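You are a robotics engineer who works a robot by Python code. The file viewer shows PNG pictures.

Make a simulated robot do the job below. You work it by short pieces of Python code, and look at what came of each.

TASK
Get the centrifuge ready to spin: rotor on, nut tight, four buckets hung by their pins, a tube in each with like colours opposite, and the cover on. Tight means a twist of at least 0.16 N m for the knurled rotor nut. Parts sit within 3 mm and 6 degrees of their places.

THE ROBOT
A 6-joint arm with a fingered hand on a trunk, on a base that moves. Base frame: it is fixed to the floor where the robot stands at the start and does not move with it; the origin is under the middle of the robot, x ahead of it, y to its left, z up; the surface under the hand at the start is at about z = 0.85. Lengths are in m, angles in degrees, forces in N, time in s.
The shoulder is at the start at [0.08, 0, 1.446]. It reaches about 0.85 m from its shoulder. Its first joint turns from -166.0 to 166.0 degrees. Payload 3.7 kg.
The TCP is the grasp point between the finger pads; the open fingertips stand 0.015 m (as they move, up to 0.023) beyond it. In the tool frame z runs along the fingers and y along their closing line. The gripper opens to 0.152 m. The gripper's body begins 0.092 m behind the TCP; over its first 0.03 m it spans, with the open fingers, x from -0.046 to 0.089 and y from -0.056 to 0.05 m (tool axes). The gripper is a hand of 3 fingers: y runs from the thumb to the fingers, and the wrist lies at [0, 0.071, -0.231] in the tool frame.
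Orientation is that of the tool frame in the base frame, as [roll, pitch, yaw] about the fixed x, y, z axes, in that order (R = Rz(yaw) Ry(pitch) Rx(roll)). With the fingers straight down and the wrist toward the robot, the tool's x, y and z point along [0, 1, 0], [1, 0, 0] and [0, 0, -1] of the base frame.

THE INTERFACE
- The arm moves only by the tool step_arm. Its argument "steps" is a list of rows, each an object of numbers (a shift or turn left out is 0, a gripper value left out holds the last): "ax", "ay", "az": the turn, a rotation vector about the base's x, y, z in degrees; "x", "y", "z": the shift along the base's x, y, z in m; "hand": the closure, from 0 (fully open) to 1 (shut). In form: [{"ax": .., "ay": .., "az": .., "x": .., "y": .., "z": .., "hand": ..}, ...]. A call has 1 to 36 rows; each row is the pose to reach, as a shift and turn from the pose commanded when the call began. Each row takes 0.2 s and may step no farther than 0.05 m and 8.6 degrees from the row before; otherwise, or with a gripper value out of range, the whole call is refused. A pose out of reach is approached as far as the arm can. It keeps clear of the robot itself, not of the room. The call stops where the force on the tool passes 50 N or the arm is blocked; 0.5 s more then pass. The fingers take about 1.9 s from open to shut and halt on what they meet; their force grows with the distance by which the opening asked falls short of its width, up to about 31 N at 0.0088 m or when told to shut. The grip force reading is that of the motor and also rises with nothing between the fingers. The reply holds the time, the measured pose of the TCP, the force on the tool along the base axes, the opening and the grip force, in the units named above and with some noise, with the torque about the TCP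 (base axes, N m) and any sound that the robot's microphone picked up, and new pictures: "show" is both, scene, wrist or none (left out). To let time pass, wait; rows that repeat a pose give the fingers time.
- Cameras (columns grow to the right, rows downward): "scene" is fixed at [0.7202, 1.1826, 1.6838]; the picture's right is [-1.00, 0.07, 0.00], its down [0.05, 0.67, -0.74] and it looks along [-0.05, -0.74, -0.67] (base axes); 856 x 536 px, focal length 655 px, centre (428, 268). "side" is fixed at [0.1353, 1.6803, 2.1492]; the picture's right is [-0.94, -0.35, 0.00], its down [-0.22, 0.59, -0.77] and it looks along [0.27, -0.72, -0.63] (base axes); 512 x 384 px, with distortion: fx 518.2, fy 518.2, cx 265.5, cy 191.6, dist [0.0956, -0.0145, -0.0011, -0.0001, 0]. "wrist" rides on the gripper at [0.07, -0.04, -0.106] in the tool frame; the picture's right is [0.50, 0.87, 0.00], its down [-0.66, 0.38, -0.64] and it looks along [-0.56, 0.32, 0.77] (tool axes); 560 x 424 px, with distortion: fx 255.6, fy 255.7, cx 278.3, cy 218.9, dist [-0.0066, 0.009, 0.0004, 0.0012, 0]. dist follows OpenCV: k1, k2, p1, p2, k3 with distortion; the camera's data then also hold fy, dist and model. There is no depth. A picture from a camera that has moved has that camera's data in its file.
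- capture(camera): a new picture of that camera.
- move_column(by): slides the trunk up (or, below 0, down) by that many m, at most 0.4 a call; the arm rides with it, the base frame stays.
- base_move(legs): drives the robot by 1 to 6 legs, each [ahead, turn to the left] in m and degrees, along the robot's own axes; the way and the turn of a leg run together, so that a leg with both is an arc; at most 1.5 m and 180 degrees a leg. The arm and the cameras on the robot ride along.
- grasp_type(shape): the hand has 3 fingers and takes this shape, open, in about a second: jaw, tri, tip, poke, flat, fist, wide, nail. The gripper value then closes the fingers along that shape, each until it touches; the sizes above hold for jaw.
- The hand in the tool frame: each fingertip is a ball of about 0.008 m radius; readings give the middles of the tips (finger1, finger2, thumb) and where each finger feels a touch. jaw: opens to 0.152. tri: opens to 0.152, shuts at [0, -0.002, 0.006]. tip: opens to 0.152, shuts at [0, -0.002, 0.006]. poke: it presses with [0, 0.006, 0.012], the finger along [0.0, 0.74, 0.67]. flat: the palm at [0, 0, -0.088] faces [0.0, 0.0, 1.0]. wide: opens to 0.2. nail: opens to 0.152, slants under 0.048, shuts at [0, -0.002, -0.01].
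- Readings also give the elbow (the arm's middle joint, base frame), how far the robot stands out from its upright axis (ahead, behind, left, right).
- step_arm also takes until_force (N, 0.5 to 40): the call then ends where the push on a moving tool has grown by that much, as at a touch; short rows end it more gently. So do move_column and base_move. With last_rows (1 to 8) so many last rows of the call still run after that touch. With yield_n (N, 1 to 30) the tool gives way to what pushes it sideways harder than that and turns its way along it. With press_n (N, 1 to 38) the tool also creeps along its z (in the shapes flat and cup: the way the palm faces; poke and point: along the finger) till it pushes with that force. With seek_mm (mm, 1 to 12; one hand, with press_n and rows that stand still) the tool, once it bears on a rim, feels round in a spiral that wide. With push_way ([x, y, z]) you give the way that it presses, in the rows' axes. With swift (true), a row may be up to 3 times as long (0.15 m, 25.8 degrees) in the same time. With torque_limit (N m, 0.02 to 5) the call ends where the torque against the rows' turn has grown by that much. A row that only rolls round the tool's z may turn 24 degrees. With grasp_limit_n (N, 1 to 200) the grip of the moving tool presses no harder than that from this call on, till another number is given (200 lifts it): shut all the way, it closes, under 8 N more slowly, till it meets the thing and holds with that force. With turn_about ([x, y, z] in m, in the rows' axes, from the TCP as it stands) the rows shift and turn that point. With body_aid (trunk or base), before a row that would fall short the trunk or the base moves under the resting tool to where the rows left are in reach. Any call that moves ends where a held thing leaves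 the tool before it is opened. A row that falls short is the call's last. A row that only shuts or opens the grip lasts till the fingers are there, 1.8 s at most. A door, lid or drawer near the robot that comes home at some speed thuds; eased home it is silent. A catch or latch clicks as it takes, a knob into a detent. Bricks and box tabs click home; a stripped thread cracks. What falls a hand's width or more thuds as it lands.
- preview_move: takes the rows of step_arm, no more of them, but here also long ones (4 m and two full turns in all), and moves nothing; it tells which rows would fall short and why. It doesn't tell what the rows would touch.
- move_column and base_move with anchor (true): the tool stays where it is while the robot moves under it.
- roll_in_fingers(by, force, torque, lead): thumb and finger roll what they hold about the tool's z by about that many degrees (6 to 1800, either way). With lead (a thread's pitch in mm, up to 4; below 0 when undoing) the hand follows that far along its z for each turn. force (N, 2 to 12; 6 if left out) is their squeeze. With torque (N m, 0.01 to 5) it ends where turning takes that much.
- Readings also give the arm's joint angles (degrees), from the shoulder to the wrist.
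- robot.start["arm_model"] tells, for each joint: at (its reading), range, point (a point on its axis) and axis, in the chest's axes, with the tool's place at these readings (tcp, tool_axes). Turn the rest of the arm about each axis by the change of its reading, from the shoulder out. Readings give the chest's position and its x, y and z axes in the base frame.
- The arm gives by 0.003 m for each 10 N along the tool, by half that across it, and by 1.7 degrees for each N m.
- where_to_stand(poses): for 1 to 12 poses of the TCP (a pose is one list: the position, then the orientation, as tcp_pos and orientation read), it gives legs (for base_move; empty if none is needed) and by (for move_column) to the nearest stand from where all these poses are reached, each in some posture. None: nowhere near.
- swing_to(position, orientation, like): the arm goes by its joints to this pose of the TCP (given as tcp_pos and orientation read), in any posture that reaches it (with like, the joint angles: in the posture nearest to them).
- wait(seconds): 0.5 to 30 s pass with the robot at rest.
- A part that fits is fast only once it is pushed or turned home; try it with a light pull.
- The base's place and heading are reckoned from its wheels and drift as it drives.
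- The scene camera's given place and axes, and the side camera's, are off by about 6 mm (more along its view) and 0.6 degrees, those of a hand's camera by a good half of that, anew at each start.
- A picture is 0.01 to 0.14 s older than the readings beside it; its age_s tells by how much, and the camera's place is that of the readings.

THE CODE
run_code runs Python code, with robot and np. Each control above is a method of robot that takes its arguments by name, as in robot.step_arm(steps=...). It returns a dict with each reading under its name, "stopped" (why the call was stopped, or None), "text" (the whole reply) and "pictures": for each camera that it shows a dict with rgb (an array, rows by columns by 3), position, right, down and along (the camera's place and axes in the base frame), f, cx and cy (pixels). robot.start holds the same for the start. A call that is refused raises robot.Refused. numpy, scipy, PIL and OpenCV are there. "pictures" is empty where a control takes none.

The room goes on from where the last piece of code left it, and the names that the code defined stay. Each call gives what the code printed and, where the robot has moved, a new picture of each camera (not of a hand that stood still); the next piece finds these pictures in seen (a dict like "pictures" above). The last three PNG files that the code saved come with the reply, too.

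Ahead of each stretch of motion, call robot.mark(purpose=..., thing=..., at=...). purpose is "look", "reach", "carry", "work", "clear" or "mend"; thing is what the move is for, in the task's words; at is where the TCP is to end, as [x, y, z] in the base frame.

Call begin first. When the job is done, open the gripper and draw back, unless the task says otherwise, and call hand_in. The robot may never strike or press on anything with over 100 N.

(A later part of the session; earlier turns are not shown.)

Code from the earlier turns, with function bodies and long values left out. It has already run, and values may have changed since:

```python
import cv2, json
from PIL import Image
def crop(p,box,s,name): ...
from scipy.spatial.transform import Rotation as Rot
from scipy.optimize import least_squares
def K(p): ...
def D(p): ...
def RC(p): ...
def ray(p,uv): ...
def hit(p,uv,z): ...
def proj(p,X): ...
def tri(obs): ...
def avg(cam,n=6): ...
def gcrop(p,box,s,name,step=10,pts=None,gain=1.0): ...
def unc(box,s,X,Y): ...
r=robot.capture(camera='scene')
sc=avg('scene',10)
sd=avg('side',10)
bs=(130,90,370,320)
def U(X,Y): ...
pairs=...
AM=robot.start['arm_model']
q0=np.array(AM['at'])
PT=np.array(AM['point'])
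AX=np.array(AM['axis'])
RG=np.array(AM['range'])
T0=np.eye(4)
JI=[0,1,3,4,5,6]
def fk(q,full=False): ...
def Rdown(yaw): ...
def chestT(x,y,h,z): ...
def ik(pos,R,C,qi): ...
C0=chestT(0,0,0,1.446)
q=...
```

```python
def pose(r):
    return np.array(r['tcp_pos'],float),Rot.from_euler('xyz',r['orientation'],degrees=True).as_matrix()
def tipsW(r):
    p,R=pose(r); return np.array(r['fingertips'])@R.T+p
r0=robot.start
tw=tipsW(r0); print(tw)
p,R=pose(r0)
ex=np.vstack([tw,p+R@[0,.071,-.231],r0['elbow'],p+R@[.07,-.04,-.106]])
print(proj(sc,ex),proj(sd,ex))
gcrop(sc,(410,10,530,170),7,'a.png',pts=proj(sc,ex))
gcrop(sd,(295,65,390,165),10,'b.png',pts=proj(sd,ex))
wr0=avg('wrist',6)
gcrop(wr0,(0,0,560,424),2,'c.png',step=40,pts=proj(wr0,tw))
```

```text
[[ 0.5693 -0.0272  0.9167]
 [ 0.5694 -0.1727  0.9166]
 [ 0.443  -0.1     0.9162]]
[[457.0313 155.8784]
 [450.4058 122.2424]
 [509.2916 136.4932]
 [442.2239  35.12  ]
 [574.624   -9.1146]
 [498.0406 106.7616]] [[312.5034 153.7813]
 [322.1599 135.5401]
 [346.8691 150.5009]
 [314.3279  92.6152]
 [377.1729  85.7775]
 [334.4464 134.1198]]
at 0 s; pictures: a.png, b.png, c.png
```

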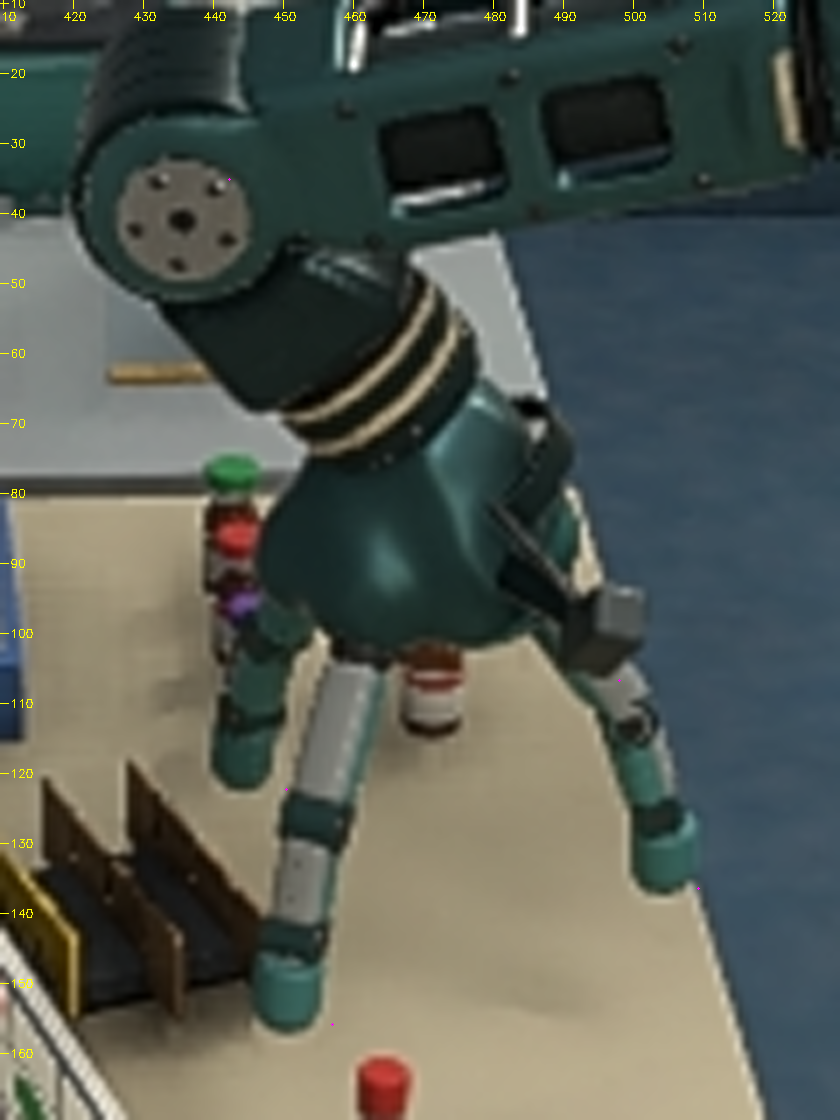

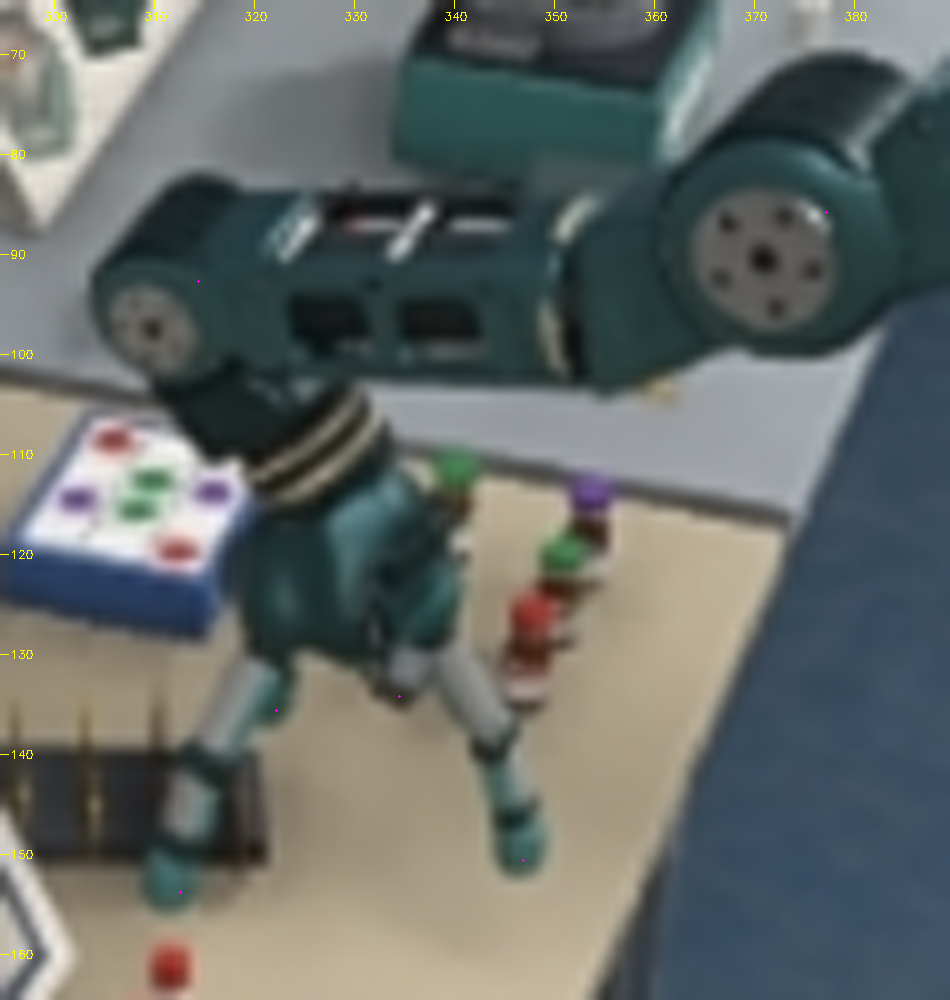

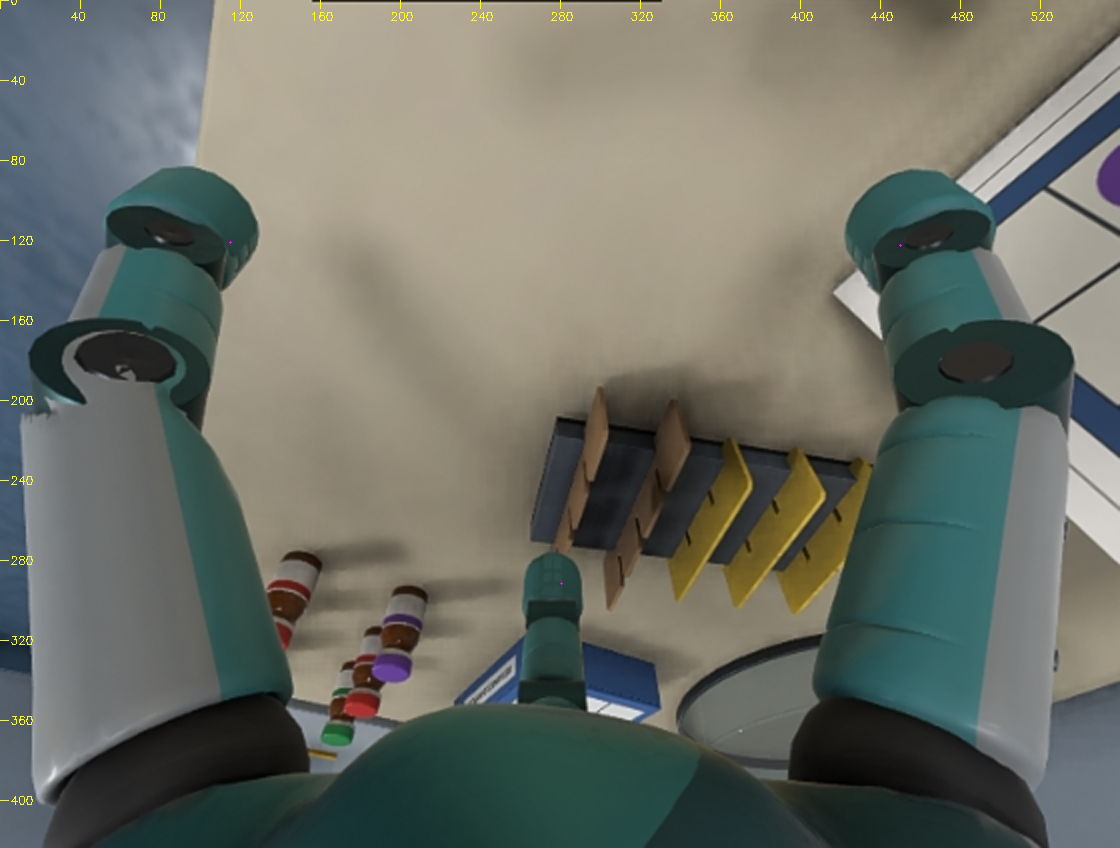

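```python
def adj(p,x):
    q=dict(p); R=Rot.from_rotvec(x[3:6]).as_matrix()@RC(p)
    q['position']=np.array(p['position'])+RC(p).T@x[:3]; q['right'],q['down'],q['along']=R; return q
pairs.update({'purple':((444,96),(353.5,114)),'green':((442.5,77),(340,111.3))})
names=list(pairs); X0=np.array([tri([(sc,a),(sd,b)])[0] for a,b in pairs.values()])
pv=p+ (np.array(r0['fingertips'])*[1.03,1.03,1]+[0,0,-.002])@R.T
def res(x):
    a=adj(sc,x[:6]);b=adj(sd,x[6:12]);X=x[13:].reshape(-1,3);zt=x[12]
    r=[x[:3]/[.005,.005,.009],x[3:6]/.008,x[6:9]/[.005,.005,.009],x[9:12]/.008,[(zt-.85)/.003]]
    r.append((proj(a,X)-[v[0] for v in pairs.values()]).ravel()/.5)
    r.append((proj(b,X)-[v[1] for v in pairs.values()]).ravel()/.5)
    r.append((proj(a,pv)-[(450.5,151.5),(444,117.5),(504.3,132.3)]).ravel()/.7)
    r.append((proj(b,pv[[0,2]])-[(311.5,152.5),(346.5,149)]).ravel()/.7)
    for n,dz in(('signbase',.001),('rackB',0),('signBotNear',.003),('signBotFar',.003)): r.append([(X[names.index(n),2]-zt-dz)/.003])
    r.append([(X[names.index('signTopNear'),2]-X[names.index('signTopFar'),2])/.002])
    return np.concatenate(r)
s=least_squares(res,np.r_[np.zeros(12),.85,X0.ravel()])
print(s.x[:13],s.cost); xs=s.x[:6];xd=s.x[6:12]
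for n,X in zip(names,s.x[13:].reshape(-1,3)): print(n,X)
SC=adj(sc,xs);SD=adj(sd,xd)
for uv in [(508,140),(563,310),(628,530),(258,84),(132,533)]: print(uv,hit(SC,uv,.85))
for uv in [(342,247),(348,234)]: print(hit(SD,uv,0))
gcrop(sc,(235,70,365,200),8,'a.png',gain=1.3)
gcrop(sc,(100,0,330,536),2,'b.png',step=40,gain=1.5)
```

```text
[ 0.0062  0.0116  0.007  -0.0033 -0.0047 -0.0014 -0.0011 -0.0075 -0.004   0.0051 -0.0013 -0.0116  0.8509] 36.0789496976409
studtop [0.6564 0.6746 1.0009]
hubtop [0.9401 0.5835 0.896 ]
nut [ 0.9708 -0.0275  0.8684]
b4 [0.5336 0.4125 0.9163]
b1 [0.553  0.274  0.9152]
t1 [0.5492 0.0446 0.9338]
t4 [0.5512 0.1815 0.9338]
signTopNear [0.7985 0.3577 1.1155]
signTopFar [ 0.7608 -0.0572  1.1156]
signBotNear [0.6527 0.3719 0.8556]
signBotFar [ 0.6138 -0.0498  0.8542]
signbase [0.8413 0.3524 0.8519]
rackB [0.5537 0.4399 0.85  ]
purple [ 0.5201 -0.6824  0.7182]
green [ 0.5488 -0.4309  0.8945]
(508, 140) [ 0.4139 -0.1792  0.85  ]
(563, 310) [0.4139 0.3966 0.85  ]
(628, 530) [0.4219 0.7978 0.85  ]
(258, 84) [ 1.0482 -0.522   0.85  ]
(132, 533) [1.0629 0.7531 0.85  ]
[ 0.4617 -0.4413  0.    ]
[ 0.4536 -0.5577  0.    ]
at 0 s; pictures: a.png, b.png
```

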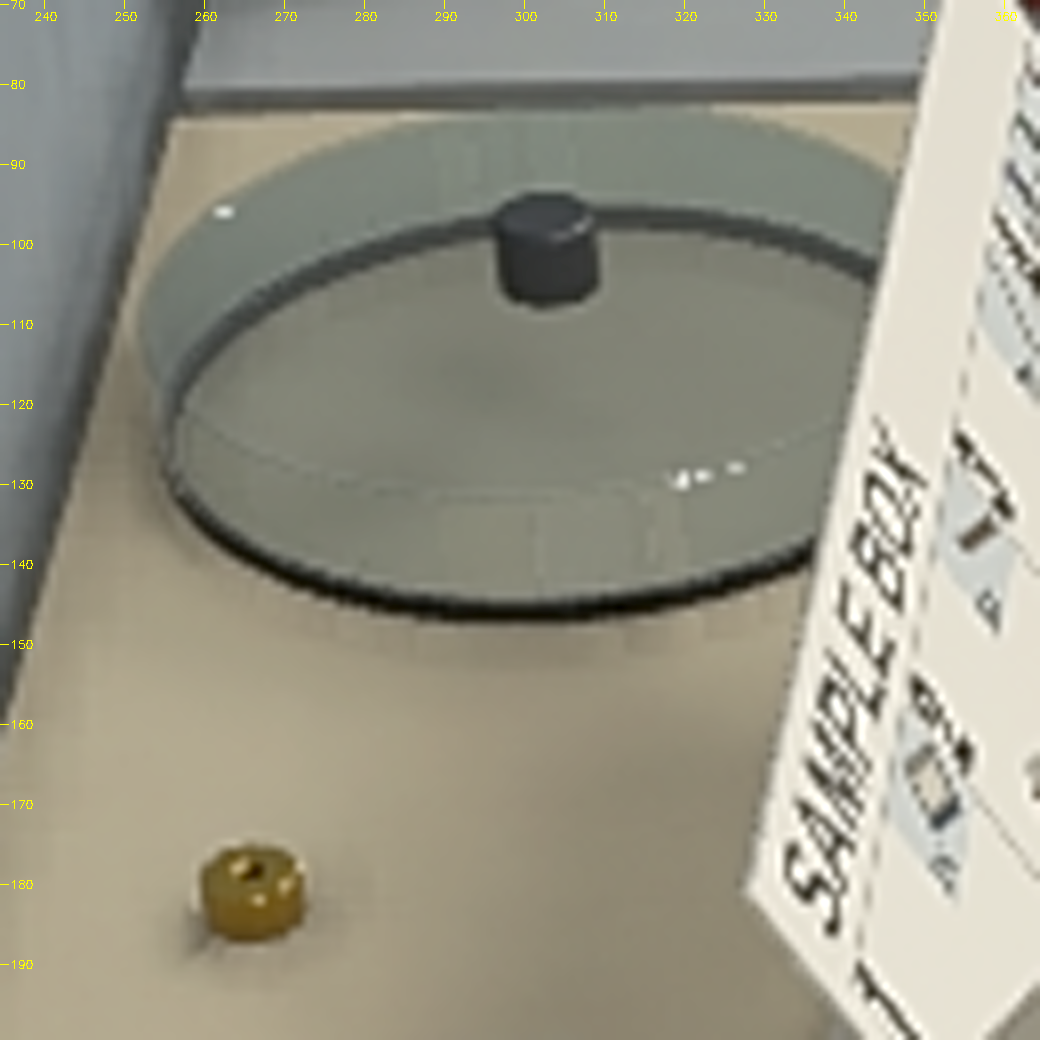

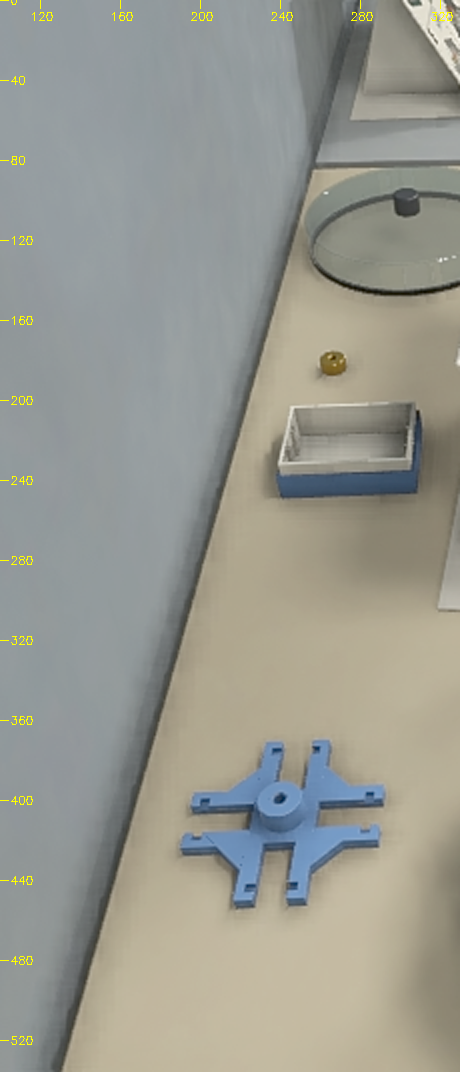

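```python
pairs.pop('purple'); pairs.pop('green')
names=list(pairs); X0=np.array([tri([(sc,a),(sd,b)])[0] for a,b in pairs.values()])
s=least_squares(res,np.r_[np.zeros(12),.85,X0.ravel()])
print(s.x[:13],s.cost); xs=s.x[:6];xd=s.x[6:12]
for n,X in zip(names,s.x[13:].reshape(-1,3)): print(n,X)
SC=adj(sc,xs);SD=adj(sd,xd)
for uv in [(508,140),(563,310),(628,530),(258,84),(132,533)]: print(uv,hit(SC,uv,.85))
# rotor
bx=(180,355,305,465)
tipsR=[(479,146),(551,144),(693,135),(765,134),(1008,338),(1003,398),(988,517),(984,584),(655,846),(571,850),(420,853),(334,857),(94,623),(112,554),(141,432),(154,373)]
for z in (.858,.86):
    P=np.array([hit(SC,unc(bx,9,*t),z) for t in tipsR]); c=P.mean(0); print(z,c,np.linalg.norm(P-c,axis=1).round(4))
print('plate thickness check',hit(SC,unc(bx,9,658,880),.85),hit(SC,unc(bx,9,655,846),.858),hit(SC,unc(bx,9,655,846),.86))
for z in (.875,.88,.885): print('hub',hit(SC,(239.6,398.8),z))
ang=np.degrees(np.arctan2(*(P-c)[:,[1,0]].T)); print(ang.round(1), np.mean(ang.reshape(4,4),1))
def fitcirc(p,uvs,z):
    P=np.array([hit(p,u,z)[:2] for u in uvs]); A=np.c_[2*P,np.ones(len(P))]; k=np.linalg.lstsq(A,(P**2).sum(1),rcond=None)[0]
    r=np.sqrt(k[2]+k[0]**2+k[1]**2); return k[:2],r,np.abs(np.linalg.norm(P-k[:2],axis=1)-r).max()
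bx=(235,70,365,200)
print('cover bottom',fitcirc(SC,[unc(bx,8,*t) for t in [(172,490),(250,565),(370,606),(500,621),(650,610),(800,568)]],.85))
for z in (.89,.895,.9): print('cover top',z,fitcirc(SC,[unc(bx,8,*t) for t in [(136,320),(170,245),(280,168),(450,115),(600,104),(750,123),(890,180),(500,498),(300,465),(700,478)]],z))
for z in (.92,.925,.93): print('knob',z,hit(SC,unc(bx,8,545,214),z))
for z in (.862,.865,.868): print('nut',z,hit(SC,unc(bx,8,251,868),z))
print('nut front bottom',hit(SC,unc(bx,8,255,941),.85), hit(SC,unc(bx,8,202,890),.858),hit(SC,unc(bx,8,305,890),.858))
bx=(330,320,560,536)
for z in (.98,.99,1.0): print('ledge',z,fitcirc(SC,[unc(bx,5,*t) for t in [(550,98),(103,470),(1009,470),(570,849),(250,195),(870,200),(240,735),(900,722)]],z))
```

```text
[ 0.0035  0.0046  0.0022  0.0023 -0.007   0.0009 -0.0002 -0.0022 -0.0029  0.0021 -0.0011 -0.0065  0.8504] 3.8832847492991007
studtop [0.6562 0.6706 0.9972]
hubtop [0.9449 0.5749 0.8846]
nut [ 0.9717 -0.0279  0.8669]
b4 [0.533  0.4115 0.9165]
b1 [0.5527 0.2737 0.9159]
t1 [0.5493 0.0457 0.935 ]
t4 [0.5511 0.1818 0.9348]
signTopNear [0.7996 0.3562 1.1159]
signTopFar [ 0.7617 -0.0564  1.1162]
signBotNear [0.6524 0.3708 0.8549]
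signBotFar [ 0.6138 -0.0496  0.854 ]
signbase [0.8419 0.3514 0.8506]
rackB [0.5529 0.4388 0.8494]
(508, 140) [ 0.4135 -0.1775  0.85  ]
(563, 310) [0.4123 0.3958 0.85  ]
(628, 530) [0.4196 0.7982 0.85  ]
(258, 84) [ 1.0471 -0.5132  0.85  ]
(132, 533) [1.0652 0.7541 0.85  ]
0.858 [0.9467 0.5708 0.858 ] [0.0763 0.0728 0.0734 0.0761 0.076  0.0732 0.0731 0.0771 0.0768 0.0735 0.0726 0.0759 0.0764 0.0729 0.0734 0.0768]
0.86 [0.9462 0.5723 0.86  ] [0.0761 0.0726 0.0732 0.0759 0.0758 0.0731 0.0729 0.0769 0.0767 0.0733 0.0725 0.0758 0.0762 0.0728 0.0732 0.0766]
plate thickness check [0.9234 0.6448 0.85  ] [0.9226 0.6438 0.858 ] [0.9221 0.6451 0.86  ]
hub [0.9476 0.5674 0.875 ]
hub [0.9462 0.5712 0.88  ]
hub [0.9447 0.5751 0.885 ]
[ -71.7  -81.  -100.5 -110.  -162.1 -171.5  169.3  159.6  108.3   98.5   79.8   69.7   18.2    8.1  -11.2  -20.3] [-90.8152  -1.1785  89.0875  -1.2927]
cover bottom (array([ 0.9049, -0.3049]), np.float64(0.12595126291145095), np.float64(0.0003437103387169127))
cover top 0.89 (array([ 0.9072, -0.3059]), np.float64(0.12455410665967476), np.float64(0.0036508026049901776))
cover top 0.895 (array([ 0.906 , -0.2965]), np.float64(0.12376463378898257), np.float64(0.0036276623835123367))
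cover top 0.9 (array([ 0.9048, -0.287 ]), np.float64(0.12297516091830255), np.float64(0.0036045221620509688))
knob 0.92 [ 0.9037 -0.2972  0.92  ]
knob 0.925 [ 0.9025 -0.2874  0.925 ]
knob 0.93 [ 0.9013 -0.2776  0.93  ]
nut 0.862 [ 0.9739 -0.0367  0.862 ]
nut 0.865 [ 0.973  -0.0322  0.865 ]
nut 0.868 [ 0.972  -0.0277  0.868 ]
nut front bottom [ 0.9729 -0.0191  0.85  ] [ 0.9874 -0.0329  0.858 ] [ 0.9594 -0.0309  0.858 ]
ledge 0.98 (array([0.657 , 0.6792]), np.float64(0.11615853049578571), np.float64(0.0012597413853262657))
ledge 0.99 (array([0.6578, 0.6864]), np.float64(0.11449637677429873), np.float64(0.0012417152978559803))
ledge 1.0 (array([0.6587, 0.6936]), np.float64(0.11283422305281898), np.float64(0.0012236892103779373))
at 0 s; pictures: none, as the robot has not moved
```

```python
def onaxis(p,uv,xy):
    o,d=ray(p,uv); t=((np.array(xy)-o[:2])@d[:2])/(d[:2]@d[:2]); return o+t*d
bx=(405,380,480,460)
sp=(0.6562,0.6706)
for n,t in [('stud',(443,160)),('shoulder',(433,405)),('conebase',(425,655))]: print(n,onaxis(SC,unc(bx,12,*t),sp))
for t in [(368,312),(472,305),(503,402),(380,418)]: print(hit(SC,unc(bx,12,*t),.963))
bx=(330,320,560,536)
print('panel',[hit(SC,unc(bx,5,*t),.89) for t in [(1108,765),(1015,768),(1066,560)]])
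bs=(130,90,370,320)
print('panel side',[hit(SD,unc(bs,5,*t),.89) for t in [(714,903),(655,1042),(610,1033)]])
bx=(428,0,856,536)
for z in (.25,.3): print(z,fitcirc(SC,[unc(bx,2,*t) for t in [(385,581),(272,622),(619,760),(520,866),(400,852),(590,835)]],z),[hit(SC,unc(bx,2,*t),z) for t in [(443,640),(497,770),(586,766)]])
# analytic IK
qref=np.zeros(7)
def axes_at(q):
    T=np.eye(4); out=[]
    for i in JI:
        out.append((T[:3,:3]@PT[i]+T[:3,3],T[:3,:3]@AX[i]/np.linalg.norm(AX[i])))
        a=AX[i]/np.linalg.norm(AX[i]); R=Rot.from_rotvec(a*np.radians(q[i]-q0[i])).as_matrix()
        M=np.eye(4); M[:3,:3]=R; M[:3,3]=PT[i]-R@PT[i]; T=T@M
    return out,T@T0
o,Tz=axes_at(qref)
for a in o: print(a)
print(Tz)
gcrop(sc,(425,395,460,430),26,'a.png',step=5,gain=1.2)
```

```text
stud [0.6561 0.6706 0.9971]
shoulder [0.6564 0.6706 0.953 ]
conebase [0.6564 0.6706 0.9047]
[0.6633 0.6649 0.963 ]
[0.6517 0.6648 0.963 ]
[0.6496 0.6778 0.963 ]
[0.6631 0.6789 0.963 ]
panel [array([0.5124, 0.7314, 0.89  ]), array([0.5374, 0.7305, 0.89  ]), array([0.5104, 0.6673, 0.89  ])]
panel side [array([0.513 , 0.6103, 0.89  ]), array([0.509 , 0.7288, 0.89  ]), array([0.5375, 0.7318, 0.89  ])]
0.25 (array([0.0079, 0.0153]), np.float64(0.2614730785495417), np.float64(0.005221768433272378)) [array([-0.0572, -0.1161,  0.25  ]), array([-0.0511,  0.1272,  0.25  ]), array([-0.1752,  0.1295,  0.25  ])]
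0.3 (array([0.0327, 0.0562]), np.float64(0.25232326330824717), np.float64(0.005039041336998146)) [array([-0.0301, -0.0706,  0.3   ]), array([-0.0242,  0.1642,  0.3   ]), array([-0.144 ,  0.1664,  0.3   ])]
(array([0.0799, 0.0001, 0.0983]), array([ 0.,  0., -1.]))
(array([0.0799, 0.0001, 0.0001]), array([ 0.0001, -1.    ,  0.    ]))
(array([ 0.115 ,  0.0001, -0.3412]), array([ 0.0001, -1.    , -0.    ]))
(array([ 0.0799,  0.    , -0.425 ]), array([ 0.0002, -0.0001, -1.    ]))
(array([ 0.08  ,  0.0001, -0.6029]), array([ 0.0001, -1.    , -0.    ]))
(array([ 0.08  ,  0.0001, -0.6729]), array([ 0.0002,  0.0001, -1.    ]))
[[-0.0002  0.7659  0.643   0.1741]
 [ 1.      0.0001  0.0002  0.0001]
 [ 0.0001  0.643  -0.7659 -0.825 ]
 [ 0.      0.      0.      1.    ]]
at 0 s; pictures: a.png
```

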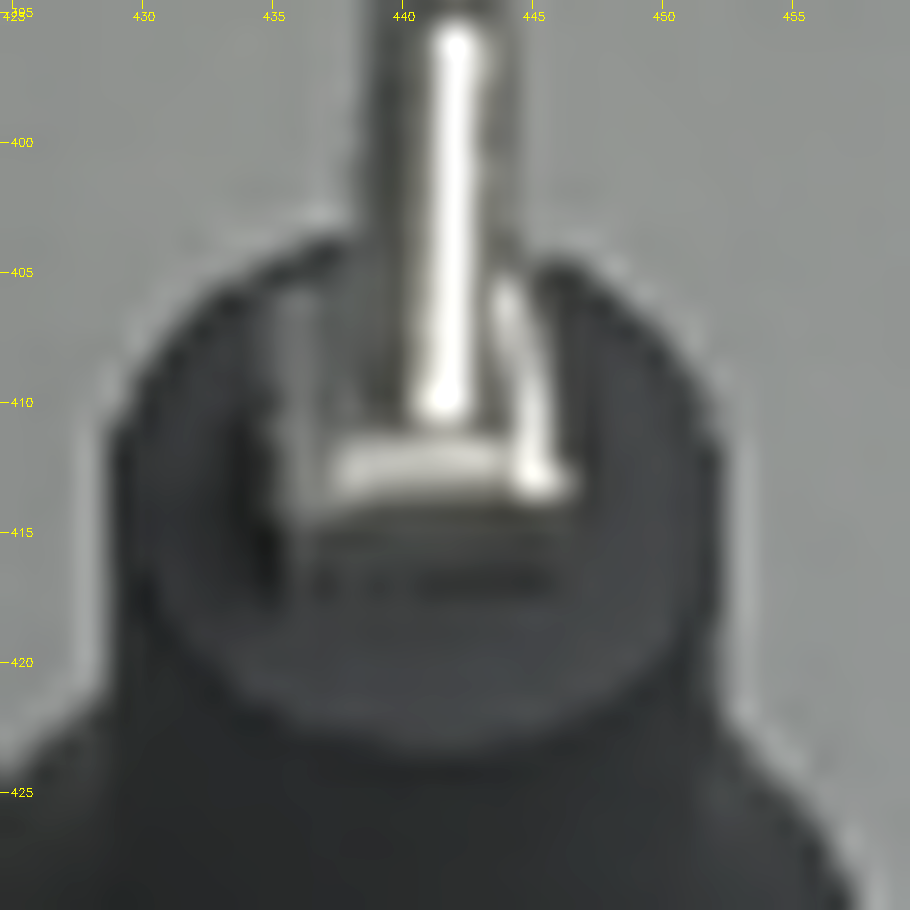

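```python
RZ=Tz[:3,:3]; WT=np.array([0,.0707,-.2306])
L1=np.hypot(.0351,.3413);A1=np.degrees(np.arctan2(.0351,.3413));L2=np.hypot(.035,.2617);A2=np.degrees(np.arctan2(-.035,.2617))
def wrap(a): return (np.array(a)+180)%360-180
def iks(pos,R,st,lim=True):
    C=chestT(*st); p=C[:3,:3].T@(np.array(pos)-C[:3,3]); Rr=C[:3,:3].T@R
    W=p+Rr@WT-[.08,0,0]; r=np.hypot(W[0],W[1]); d=np.hypot(r,W[2])
    if d>L1+L2: return []
    q1=-np.degrees(np.arctan2(W[1],W[0])); th=np.degrees(np.arctan2(r,-W[2]))
    a=np.degrees(np.arccos(np.clip((L1**2+d*d-L2**2)/(2*L1*d),-1,1))); b=np.degrees(np.arccos(np.clip((L2**2+d*d-L1**2)/(2*L2*d),-1,1)))
    q2=th-a-A1; q4=th+b-A2-q2
    Ra=Rot.from_rotvec([0,0,-q1],degrees=True).as_matrix()@Rot.from_rotvec([0,-(q2+q4),0],degrees=True).as_matrix()
    e=-Rot.from_matrix(Ra.T@Rr@RZ.T).as_euler('ZYZ',degrees=True)
    out=[]
    for w in (e,[e[0]+180,-e[1],e[2]+180]):
        q=np.array([q1,q2,0,q4,wrap(w[0]),w[1],wrap(w[2])])
        if not lim or margin(q)>0: out.append(q)
    return out
def margin(q): return min((q-RG[:,0])[JI].min(),(RG[:,1]-q)[JI].min())
print(iks(r0['tcp_pos'],Rdown(90),(0,0,0,1.446),False))
def yawranges(pos,st,m=3):
    ok=[y for y in range(-180,180,5) if any(margin(q)>m and q[3]>24 and q[5]<0 for q in iks(pos,Rdown(y),st))]
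    out=[]
    for y in ok:
        if out and y-out[-1][1]==5: out[-1][1]=y
        else: out.append([y,y])
    return out
pts={'rotor':(.946,.572,.877),'rotorUp':(.946,.572,.93),'spUp':(.656,.671,1.04),'sp':(.656,.671,.98),'spN':(.656,.735,1.03),'spE':(.72,.671,1.03),'spW':(.59,.671,1.03),'spS':(.656,.607,1.03),'spNt':(.656,.735,1.07),'b4':(.533,.411,.915),'b4up':(.533,.411,1.03),'b1':(.553,.274,.915),'t1':(.549,.046,.93),'t4':(.551,.18,.93)}
for st in [(.27,.5,-40,1.33),(.27,.5,-40,1.47),(.30,.46,20,1.40),(.26,.5,-90,1.47),(.2,.4,0,1.47)]:
    print(st)
    for k,v in pts.items(): print('  ',k,yawranges(v,st))
```

```text
[array([  10.9351,   49.5306,    0.    ,   26.3497,   -7.749 , -115.1747,  -11.7195]), array([ 10.9351,  49.5306,   0.    ,  26.3497, 172.251 , 115.1747, 168.2805])]
(0.27, 0.5, -40, 1.33)
   rotor [[-100, -90], [-70, -60]]
   rotorUp [[-120, -90], [-70, -35]]
   spUp []
   sp [[-100, -75], [-40, -10]]
   spN [[-75, -70], [-30, -20]]
   spE [[-95, -80], [-40, -25]]
   spW []
   spS []
   spNt []
   b4 []
   b4up []
   b1 [[-180, -140], [-115, -75]]
   t1 [[-180, -165], [-135, -75], [130, 175]]
   t4 [[-180, -155], [-125, -85], [165, 175]]
(0.27, 0.5, -40, 1.47)
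   rotor []
   rotorUp []
   spUp [[-130, -70], [-40, 15]]
   sp [[-145, -70], [-45, 35]]
   spN [[-130, -60], [-35, 35]]
   spE [[-145, -75], [-45, 25]]
   spW [[-120, -65], [-35, 20]]
   spS [[-135, -80], [-50, 5]]
   spNt [[-120, -65], [-35, 25]]
   b4 [[-180, -110], [-90, -10], [170, 175]]
   b4up [[-160, -145], [-55, -45]]
   b1 [[-180, -140], [-120, -35], [135, 175]]
   t1 [[-180, -160], [-140, -5], [60, 175]]
   t4 [[-180, -150], [-130, -45], [120, 175]]
(0.3, 0.46, 20, 1.4)
   rotor [[-125, -90], [-70, -40]]
   rotorUp [[-150, -90], [-70, -15]]
   spUp [[-90, -75], [-40, -25]]
   sp [[-120, -70], [-40, 5]]
   spN [[-95, -65], [-30, 0]]
   spE [[-115, -80], [-45, -10]]
   spW [[-80, -80]]
   spS [[-100, -85], [-50, -35]]
   spNt [[-30, -30]]
   b4 [[-180, -125], [-105, -45], [175, 175]]
   b4up []
   b1 [[-180, -150], [-130, -65], [145, 175]]
   t1 [[-180, -170], [-145, -55], [100, 175]]
   t4 [[-180, -165], [-140, -70], [130, 175]]
(0.26, 0.5, -90, 1.47)
   rotor []
   rotorUp []
   spUp [[-145, -70], [-45, 30]]
   sp [[-165, -70], [-45, 50]]
   spN [[-155, -65], [-40, 50]]
   spE [[-180, -75], [-50, 60], [175, 175]]
   spW [[-130, -65], [-40, 25]]
   spS [[-150, -80], [-50, 20]]
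   spNt [[-140, -65], [-40, 40]]
   b4 [[-180, -100], [-80, 0], [175, 175]]
   b4up [[-155, -105], [-80, -30]]
   b1 [[-180, -125], [-105, -15], [145, 175]]
   t1 [[-180, -155], [-130, -15], [90, 175]]
   t4 [[-180, -140], [-120, -30], [130, 175]]
(0.2, 0.4, 0, 1.47)
   rotor []
   rotorUp []
   spUp [[-140, -70], [-40, 30]]
   sp [[-160, -65], [-40, 50]]
   spN [[-150, -60], [-35, 55]]
   spE [[-170, -70], [-45, 55]]
   spW [[-125, -60], [-35, 30]]
   spS [[-145, -75], [-50, 20]]
   spNt [[-135, -60], [-35, 40]]
   b4 [[-180, -95], [-80, 5]]
   b4up [[-150, -100], [-75, -25]]
   b1 [[-180, -125], [-105, -20], [150, 175]]
   t1 [[-180, -155], [-130, -20], [95, 175]]
   t4 [[-180, -140], [-120, -30], [135, 175]]
at 0 s; pictures: none, as the robot has not moved
```

```python
from scipy.interpolate import PchipInterpolator
SG=np.array([[0.6524,0.3708,0.853],[0.6138,-0.0496,0.853],[0.7617,-0.0564,1.117],[0.7996,0.3562,1.117]])
sgp=np.array([(SG[0]*(1-a)+SG[1]*a)*(1-b)+(SG[3]*(1-a)+SG[2]*a)*b for a in np.linspace(0,1,43) for b in np.linspace(0,1,31)])
from scipy.spatial import cKDTree
sgT=cKDTree(sgp)
BOX={'tubes':((.52,.01,.85),(.58,.21,.936)),'buckets':((.50,.24,.85),(.58,.445,.917)),'box':((.87,.05,.85),(1.01,.17,.90)),'divid':((.54,-.24,.85),(.68,-.13,.91)),'bottles':((.44,-.46,.85),(.57,-.25,.905)),'bluebox':((.61,-.46,.85),(.75,-.31,.89))}
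def spheres(q,st,rt=.0845,held=None):
    T,pts=fk(q,True); C=chestT(*st); T=C@T; pts=pts@C[:3,:3].T+C[:3,3]
    S=[]
    def cap(a,b,r,n,nm):
        for t in np.linspace(0,1,n): S.append((a*(1-t)+b*t,r,nm))
    W=lambda v:T[:3,:3]@np.array(v)+T[:3,3]
    cap(pts[1],pts[2],.055,9,'upper');cap(pts[2],pts[3],.05,3,'elbow');cap(pts[3],pts[4],.043,8,'fore');cap(pts[4],W([0,0,-.14]),.043,5,'wrist')
    S.append((W([0,0,-.125]),.052,'palm'));S.append((W([.072,-.043,-.11]),.019,'cam'))
    for a in(30,150,270):
        u=np.array([np.cos(np.radians(a)),np.sin(np.radians(a)),0]); rm=.035+.55*rt
        cap(W(u*.035+[0,0,-.1]),W(u*rm+[0,0,-.045]),.013,4,'fing');cap(W(u*rm+[0,0,-.045]),W(u*(rt+.003)+[0,0,.003]),.012,4,'tip')
    if held:
        for a in range(0,360,15):
            for z in held[1:]: S.append((W([held[0]*np.cos(np.radians(a)),held[0]*np.sin(np.radians(a)),z]),.002,'held'))
    return S
def clear(q,st,rt=.0845,held=None):
    S=spheres(q,st,rt,held); P=np.array([s[0] for s in S]); r=np.array([s[1] for s in S]); o={}
    def put(k,d): i=np.argmin(d); o[k]=(round(float(d[i]),3),S[i][2])
    put('sign',sgT.query(P)[0]-r); put('wall',1.06-P[:,0]-r); put('table',np.where(P[:,0]>.40-r,P[:,2]-r-.85,1))
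    rr=np.hypot(P[:,0]-.656,P[:,1]-.671); put('bowl',np.hypot(np.maximum(np.abs(rr-.127)-.009,0),np.maximum(P[:,2]-.975,0))-r)
    put('stud',np.hypot(rr,np.maximum(P[:,2]-.997,0))-r-.004)
    for k,(a,b) in BOX.items(): put(k,np.linalg.norm(np.maximum(np.maximum(np.array(a)-P,P-np.array(b)),0),axis=1)-r)
    C=chestT(*st); L=(P-C[:3,3])@C[:3,:3]
    put('column',np.linalg.norm(np.maximum(np.maximum(np.array([-.19,-.12])-L[:,:2],L[:,:2]-np.array([-.06,.12])),0),axis=1)-r)
    return o
def merge(cs,thr=.08):
    o={k:min(c[k] for c in cs) for k in cs[0]}; return {k:v for k,v in o.items() if v[0]<thr}
def Rt(yaw,tilt=0,d=0):
    ax=np.array([np.sin(np.radians(d)),-np.cos(np.radians(d)),0])   # fingers lean outward along direction d
    return Rot.from_rotvec(ax*tilt,degrees=True).as_matrix()@Rdown(yaw)
def getyaw(R): return np.degrees(np.arctan2(R[1,0],R[0,0]))
def spline(wps,vmax=.04,wmax=7.,acc=.014,nmin=2,vend=None):
    # wps: rows x,y,z,yaw,tilt,tiltdir ; returns poses at 0.2 s with eased ends
    w=np.array([list(a)+[0]*(6-len(a)) for a in wps],float)
    d=np.maximum(np.linalg.norm(np.diff(w[:,:3],axis=0),axis=1),np.hypot(np.diff(w[:,3]),np.diff(w[:,4]))*vmax/wmax)
    u=np.r_[0,np.cumsum(np.maximum(d,1e-6))]; f=PchipInterpolator(u,w); uu=np.linspace(0,u[-1],600); ww=f(uu)
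    ds=np.maximum(np.linalg.norm(np.diff(ww[:,:3],axis=0),axis=1),np.hypot(np.diff(ww[:,3]),np.diff(ww[:,4]))*vmax/wmax)+1e-9
    s=np.r_[0,np.cumsum(ds)]; sm=(s[1:]+s[:-1])/2
    v=np.minimum(vmax,np.minimum(np.sqrt(2*acc*sm),np.sqrt(2*(vend or acc)*(s[-1]-sm))))
    t=np.r_[0,np.cumsum(ds/v)]; n=max(nmin,int(np.ceil(t[-1])))
    return f(np.interp(np.arange(1,n+1)/n*t[-1],t,uu))
def stand(r):
    c=r['chest position']; return (c[0],c[1],r['robot x, y, heading'][2],c[2])
def checkpath(W,st,rt=.0845,held=None,verbose=False):
    cs=[];qs=[]
    for w in W:
        s=iks(w[:3],Rt(*w[3:]),st,False)
        if not s: print('unreachable',w); continue
        qs.append(s[0]); cs.append(clear(s[0],st,rt,held))
        if verbose: print(w.round(3),s[0].round(0))
    qs=np.array(qs); print(len(W),'rows; qmin',qs.min(0).round(0),'qmax',qs.max(0).round(0),'maxstep',np.abs(np.diff(qs,axis=0)).max().round(0) if len(qs)>1 else 0); print(merge(cs)); return qs
def drive_sim(st,legs,n=12):
    x,y,h,z=st; out=[]
    for a,t in legs:
        for i in range(n):
            hm=np.radians(h+t/n/2); x+=a/n*np.cos(hm); y+=a/n*np.sin(hm); h+=t/n; out.append((x,y,h,z))
    return out
def basecl(sts):
    m=1;l=1
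    for x,y,h,z in sts:
        C=chestT(x,y,h,0); P=np.array([[a,b,0] for a in(-.185,-.06) for b in(-.12,.12)])@C[:3,:3].T+C[:3,3]; m=min(m,.412-P[:,0].max())
        l=min(l,np.hypot(max(.44-x,0),y+.42)-.304)
    return round(m,3),round(l,3)
st0=(0,0,0,1.446)
W1=spline([(.5274,-.1001,.9228,90,0,-10),(.53,-.097,.96,68,12,-10),(.49,-.07,1.02,5,10,-10),(.395,-.015,1.06,-70,0,-10)])
qs=checkpath(W1,st0,verbose=True)
legs=[[0,75],[.58,-42]]; sts=drive_sim(st0,legs); print(sts[-1],basecl(sts),merge([clear(qs[-1],s) for s in sts]))
stA=sts[-1]
for k in('rotor','rotorUp','spUp','sp'): print(k,yawranges(pts[k],stA))
print(iks(pts['rotor'],Rdown(-42),stA),iks(pts['spUp'],Rdown(-39),stA),merge([clear(iks(pts['rotor'],Rdown(-42),stA)[0],stA,.04)]))
```

```text
[  0.528  -0.1     0.925  88.79    0.908 -10.   ] [  11.   47.    0.   32.   -7. -118.  -11.]
[  0.529  -0.1     0.931  85.81    3.203 -10.   ] [  11.   43.    0.   42.   -5. -122.   -9.]
[  0.529  -0.099   0.94   80.999   6.787 -10.   ] [  12.   39.    0.   54.   -2. -126.   -4.]
[  0.53   -0.098   0.95   75.201  10.225 -10.   ] [  13.   35.    0.   63.    2. -128.    2.]
[  0.53   -0.097   0.959  68.727  11.98  -10.   ] [  14.   33.    0.   68.    7. -129.   10.]
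[  0.529  -0.096   0.968  61.978  11.972 -10.   ] [  15.   33.    0.   70.   12. -130.   18.]
[  0.527  -0.094   0.975  55.229  11.88  -10.   ] [  15.   32.    0.   73.   18. -131.   26.]
[  0.524  -0.091   0.983  48.481  11.737 -10.   ] [  16.   31.    0.   77.   23. -131.   35.]
[  0.52   -0.088   0.99   41.734  11.549 -10.   ] [  17.   30.    0.   80.   28. -131.   44.]
[  0.515  -0.085   0.996  34.989  11.324 -10.   ] [  17.   29.    0.   84.   33. -130.   52.]
[  0.51   -0.082   1.002  28.244  11.067 -10.   ] [  18.   27.    0.   87.   37. -129.   61.]
[  0.504  -0.079   1.008  21.501  10.783 -10.   ] [  19.   26.    0.   91.   40. -127.   69.]
[  0.498  -0.075   1.013  14.758  10.476 -10.   ] [  19.   24.    0.   95.   43. -125.   76.]
[  0.493  -0.072   1.018   8.017  10.151 -10.   ] [  19.   22.    0.   99.   45. -123.   84.]
[  0.487  -0.068   1.023   1.277   9.792 -10.   ] [  20.   21.    0.  102.   46. -120.   91.]
[  0.481  -0.064   1.027  -5.456   9.318 -10.   ] [  20.   19.    0.  106.   47. -118.   98.]
[  0.474  -0.06    1.031 -12.179   8.727 -10.   ] [  20.   17.    0.  109.   47. -115.  104.]
[  0.466  -0.056   1.036 -18.892   8.026 -10.   ] [  19.   16.    0.  113.   46. -113.  111.]
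[  0.458  -0.051   1.04  -25.594   7.226 -10.   ] [  19.   14.    0.  117.   44. -111.  118.]
[  0.45   -0.046   1.044 -32.284   6.335 -10.   ] [  18.   12.    0.  120.   42. -108.  124.]
[  0.441  -0.041   1.047 -38.963   5.362 -10.   ] [  17.   11.    0.  123.   39. -107.  131.]
[  0.432  -0.036   1.05  -45.631   4.317 -10.   ] [  16.    9.    0.  127.   36. -105.  138.]
[  0.422  -0.03    1.053 -52.288   3.207 -10.   ] [  15.    8.    0.  130.   32. -104.  144.]
[  0.412  -0.025   1.056 -58.936   2.042 -10.   ] [  13.    6.    0.  133.   27. -104.  151.]
[  0.403  -0.02    1.058 -64.833   0.968 -10.   ] [  11.    5.    0.  135.   23. -104.  157.]
[  0.397  -0.016   1.06  -68.522   0.279 -10.   ] [  10.    5.    0.  136.   20. -104.  160.]
[  0.395  -0.015   1.06  -70.      0.    -10.   ] [   9.    4.    0.  137.   19. -104.  162.]
27 rows; qmin [   9.    4.    0.   32.   -7. -131.  -11.] qmax [  20.   47.    0.  137.   47. -104.  162.] maxstep 11.0
{'sign': (0.058, 'tip'), 'table': (0.059, 'tip'), 'tubes': (0.023, 'tip'), 'divid': (0.001, 'tip'), 'bottles': (0.064, 'tip')}
(np.float64(0.33338549869266715), np.float64(0.458865772947853), 33.0, 1.446) (np.float64(0.064), np.float64(0.304)) {'bowl': (0.07, 'tip'), 'stud': (0.067, 'tip')}
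rotor [[-125, -90], [-75, -40]]
rotorUp [[-155, -95], [-70, -15]]
spUp [[-110, -70], [-40, -5]]
sp [[-130, -70], [-45, 15]]
[array([ 31.0431,  43.7596,   0.    ,  27.7542,  38.3598, -48.235 , 113.753 ]), array([  31.0431,   43.7596,    0.    ,   27.7542, -141.6402,   48.235 ,  -66.247 ])] [array([  4.7017,  -0.1286,   0.    , 136.6955,  14.5352, -98.5331, 164.4478])] {'wall': (0.013, 'cam'), 'table': (0.012, 'tip')}
at 0 s; pictures: none, as the robot has not moved
```

```python
def jpath(Q,st,vmax=.04,wmax=7.5,acc=.014):
    Q=np.array(Q,float); d=np.abs(np.diff(Q,axis=0)).max(1); u=np.r_[0,np.cumsum(d)]; f=PchipInterpolator(u,Q); uu=np.linspace(0,u[-1],300)
    T=[chestT(*st)@fk(q) for q in f(uu)]
    ds=np.array([max(np.linalg.norm(a[:3,3]-b[:3,3]),np.degrees(Rot.from_matrix(a[:3,:3]@b[:3,:3].T).magnitude())*vmax/wmax) for a,b in zip(T,T[1:])])+1e-9
    s=np.r_[0,np.cumsum(ds)]; sm=(s[1:]+s[:-1])/2
    v=np.minimum(vmax,np.minimum(np.sqrt(2*acc*sm),np.sqrt(2*acc*(s[-1]-sm)))); t=np.r_[0,np.cumsum(ds/v)]; n=int(np.ceil(t[-1]))
    qs=f(np.interp(np.arange(1,n+1)/n*t[-1],t,uu)); return qs,[chestT(*st)@fk(q) for q in qs]
qe=iks((.41,-.015,1.06),Rdown(-68),st0)[0]; print(qe)
qm1=np.array([17,47,0,40,8,-112,20]); qm2=np.array([20,30,0,85,36,-108,90])
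qs,Ts=jpath([q0,qm1,qm2,qe],st0)
n=len(qs)
for i,(q,T) in enumerate(zip(qs,Ts)):
    rt=max(.045,.0845-i*.004)
    print(q.round(0),T[:3,3].round(3),round(np.degrees(np.arccos(-T[2,2]))),merge([clear(q,st0,rt)],.05))
```

```text
[   8.9155    6.6079    0.      133.8691   19.8962 -103.8719  160.3305]
[  11.   49.    0.   27.   -7. -115.  -10.] [ 0.53  -0.103  0.923] 1 {'tubes': (0.027, 'tip'), 'divid': (-0.001, 'tip')}
[  12.   49.    0.   28.   -5. -115.   -7.] [ 0.537 -0.109  0.926] 3 {'sign': (0.048, 'tip'), 'tubes': (0.04, 'tip'), 'divid': (0.004, 'tip')}
[  13.   49.    0.   30.   -3. -114.   -2.] [ 0.547 -0.119  0.929] 5 {'sign': (0.038, 'tip'), 'divid': (0.01, 'tip')}
[  15.   49.    0.   33.    0. -113.    4.] [ 0.556 -0.13   0.934] 8 {'sign': (0.037, 'tip'), 'divid': (0.016, 'tip'), 'bottles': (0.045, 'tip')}
[  16.   48.    0.   35.    3. -113.   10.] [ 0.565 -0.139  0.939] 11 {'sign': (0.046, 'tip'), 'divid': (0.023, 'tip'), 'bottles': (0.044, 'tip')}
[  17.   47.    0.   38.    6. -112.   17.] [ 0.573 -0.147  0.946] 13 {'divid': (0.021, 'tip'), 'bottles': (0.046, 'tip')}
[  17.   47.    0.   42.   10. -112.   23.] [ 0.581 -0.153  0.954] 15 {'divid': (0.018, 'tip')}
[  18.   46.    0.   46.   13. -111.   30.] [ 0.587 -0.155  0.961] 16 {'divid': (0.023, 'tip')}
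[  18.   44.    0.   50.   17. -111.   37.] [ 0.591 -0.155  0.968] 17 {'divid': (0.031, 'tip')}
[  19.   43.    0.   54.   21. -110.   45.] [ 0.593 -0.152  0.975] 17 {'divid': (0.04, 'tip')}
[  19.   41.    0.   59.   25. -110.   52.] [ 0.592 -0.148  0.982] 17 {}
[  19.   39.    0.   65.   28. -110.   60.] [ 0.589 -0.142  0.989] 17 {}
[  20.   36.    0.   70.   32. -109.   68.] [ 0.583 -0.135  0.996] 16 {}
[  20.   34.    0.   76.   34. -109.   77.] [ 0.573 -0.128  1.003] 14 {}
[  20.   31.    0.   82.   36. -108.   86.] [ 0.561 -0.123  1.01 ] 13 {}
[  20.   29.    0.   88.   36. -108.   94.] [ 0.547 -0.119  1.016] 12 {}
[  20.   26.    0.   94.   36. -107.  103.] [ 0.531 -0.112  1.021] 11 {}
[  19.   24.    0.  100.   35. -107.  112.] [ 0.515 -0.1    1.027] 9 {}
[  17.   21.    0.  106.   34. -106.  121.] [ 0.497 -0.086  1.032] 7 {}
[  16.   18.    0.  112.   32. -106.  130.] [ 0.478 -0.07   1.038] 6 {}
[  14.   15.    0.  118.   29. -105.  138.] [ 0.459 -0.053  1.044] 4 {}
[  12.   12.    0.  124.   26. -105.  147.] [ 0.44  -0.037  1.049] 3 {}
[  11.    9.    0.  129.   23. -104.  154.] [ 0.424 -0.025  1.055] 1 {}
[   9.    7.    0.  133.   21. -104.  158.] [ 0.414 -0.018  1.059] 0 {}
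[   9.    7.    0.  134.   20. -104.  160.] [ 0.41  -0.015  1.06 ] 0 {}
at 0 s; pictures: none, as the robot has not moved
```

```python
G={'r':robot.start,'cmd':pose(robot.start),'hand':0.}
LOG=[]
def brief(r):
    print('t',r['time_s'],'stop',r['stopped'],'| p',r['tcp_pos'],'o',r['orientation'],'F',r['contact_force'],'T',r['torque'],'w',r['gripper_width'],'gf',r['grip_force'],'q',r['joint angles'],'cz',r['chest position'][2])
    known={'stopped','text','time_s','tcp_pos','orientation','contact_force','torque','gripper_width','grip_force','shape','fingertips','joint angles','elbow','trunk travel left (down, up)','robot x, y, heading','stands out','chest position','chest axes','pictures','arm_model'}
    ex={k:v for k,v in r.items() if k not in known}
    if ex: print('   ',ex)
def mkrows(poses,hands=None):
    p0,R0=G['cmd']; rows=[]
    for i,(p,R) in enumerate(poses):
        a=Rot.from_matrix(R@R0.T).as_rotvec(degrees=True); d=np.array(p)-p0
        row=dict(x=float(d[0]),y=float(d[1]),z=float(d[2]),ax=float(a[0]),ay=float(a[1]),az=float(a[2]))
        if hands is not None and hands[i] is not None: row['hand']=float(hands[i])
        rows.append(row)
    return rows
def run(poses,hands=None,quiet=False,**kw):
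    r=robot.step_arm(steps=mkrows(poses,hands),**kw); G['r']=r; LOG.append(r)
    if r['stopped'] or any(k in kw for k in('press_n','yield_n','seek_mm')): G['cmd']=pose(r)
    else: G['cmd']=(np.array(poses[-1][0],float),poses[-1][1])
    if hands is not None and hands[-1] is not None: G['hand']=hands[-1]
    if not quiet: brief(r)
    return r
def PW(W): return [(w[:3],Rt(*w[3:])) for w in W]
def drive(legs,**kw):
    r=robot.base_move(legs=legs,**kw); G['r']=r; G['cmd']=pose(r); LOG.append(r); brief(r); print('base',r['robot x, y, heading']); return r
poses=[(T[:3,3],T[:3,:3]) for T in Ts]
hands=list(np.minimum(.5,np.arange(1,len(poses)+1)*.05))
pv_=robot.preview_move(steps=mkrows(poses,hands)); print(pv_['text'])
```

```text
every row is in reach
fingertips at the last pose, as now bent (base frame): [[0.398, -0.099, 1.054], [0.343, 0.036, 1.054], [0.488, 0.016, 1.054]]
at 0 s; pictures: scene, wrist, side
```

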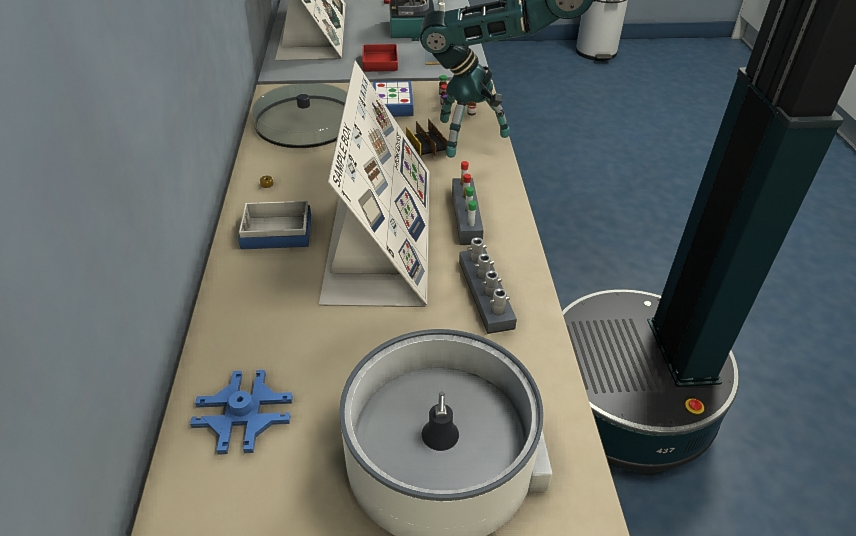

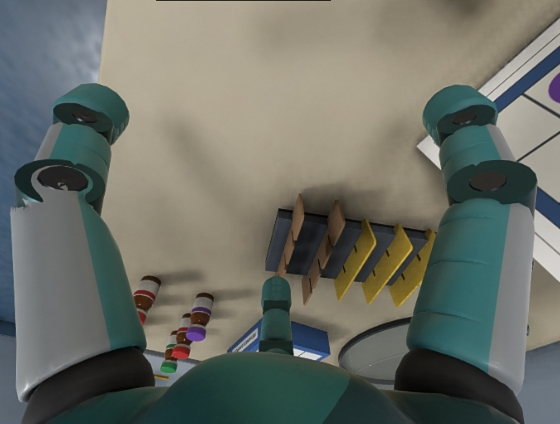

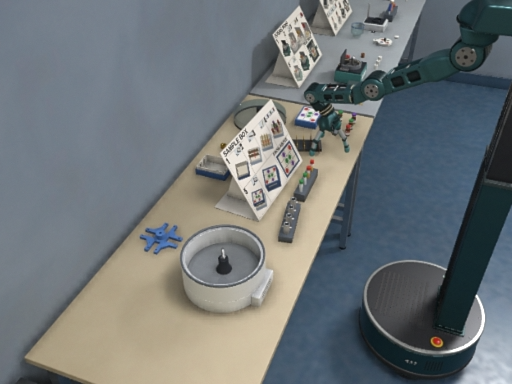

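```python
V={}
def snap(name,cams=('wrist',),n=4):
    d={}
    rs=[]
    for c in cams:
        ps=[]
        for i in range(n):
            r=robot.capture(camera=c); ps.append(r['pictures'][c]); rs.append(r)
        p=dict(ps[-1]); p['rgb']=np.mean([q['rgb'].astype(float) for q in ps],0).round().astype(np.uint8)
        for k in('position','right','down','along'): p[k]=np.mean([q[k] for q in ps],0)
        d[c]=p
    d['r']=G['r']; V[name]=d; return d
V['start']={'wrist':wr0,'scene':sc,'side':sd,'r':robot.start}
robot.mark(purpose='reach',thing='rotor',at=[.946,.572,.877])
r=run(poses,hands); print(r['fingertips'])
d=snap('travel0',('wrist','scene','side'))
print(robot.capture(camera='wrist').keys())
```

```text
t 5.5 stop None | p [0.4105, -0.0144, 1.0598] o [-179.6, 0.1, -68.2] F [0.1, 0.1, 0.1] T [-0.03, 0.02, -0.03] w 0.0753 gf 0.1 q [9.3, 6.4, 0.0, 133.9, 20.3, -103.6, 160.3] cz 1.4461
    {"joints allow a turn about the tool's z of": [10.0, -30.0]}
[[0.0406, 0.0234, 0.0059], [-0.04, 0.0228, 0.0064], [0.0004, -0.0457, 0.0065]]
dict_keys(['stopped', 'text', 'taken', 'pictures'])
at 6 s; pictures: scene, wrist, side
```

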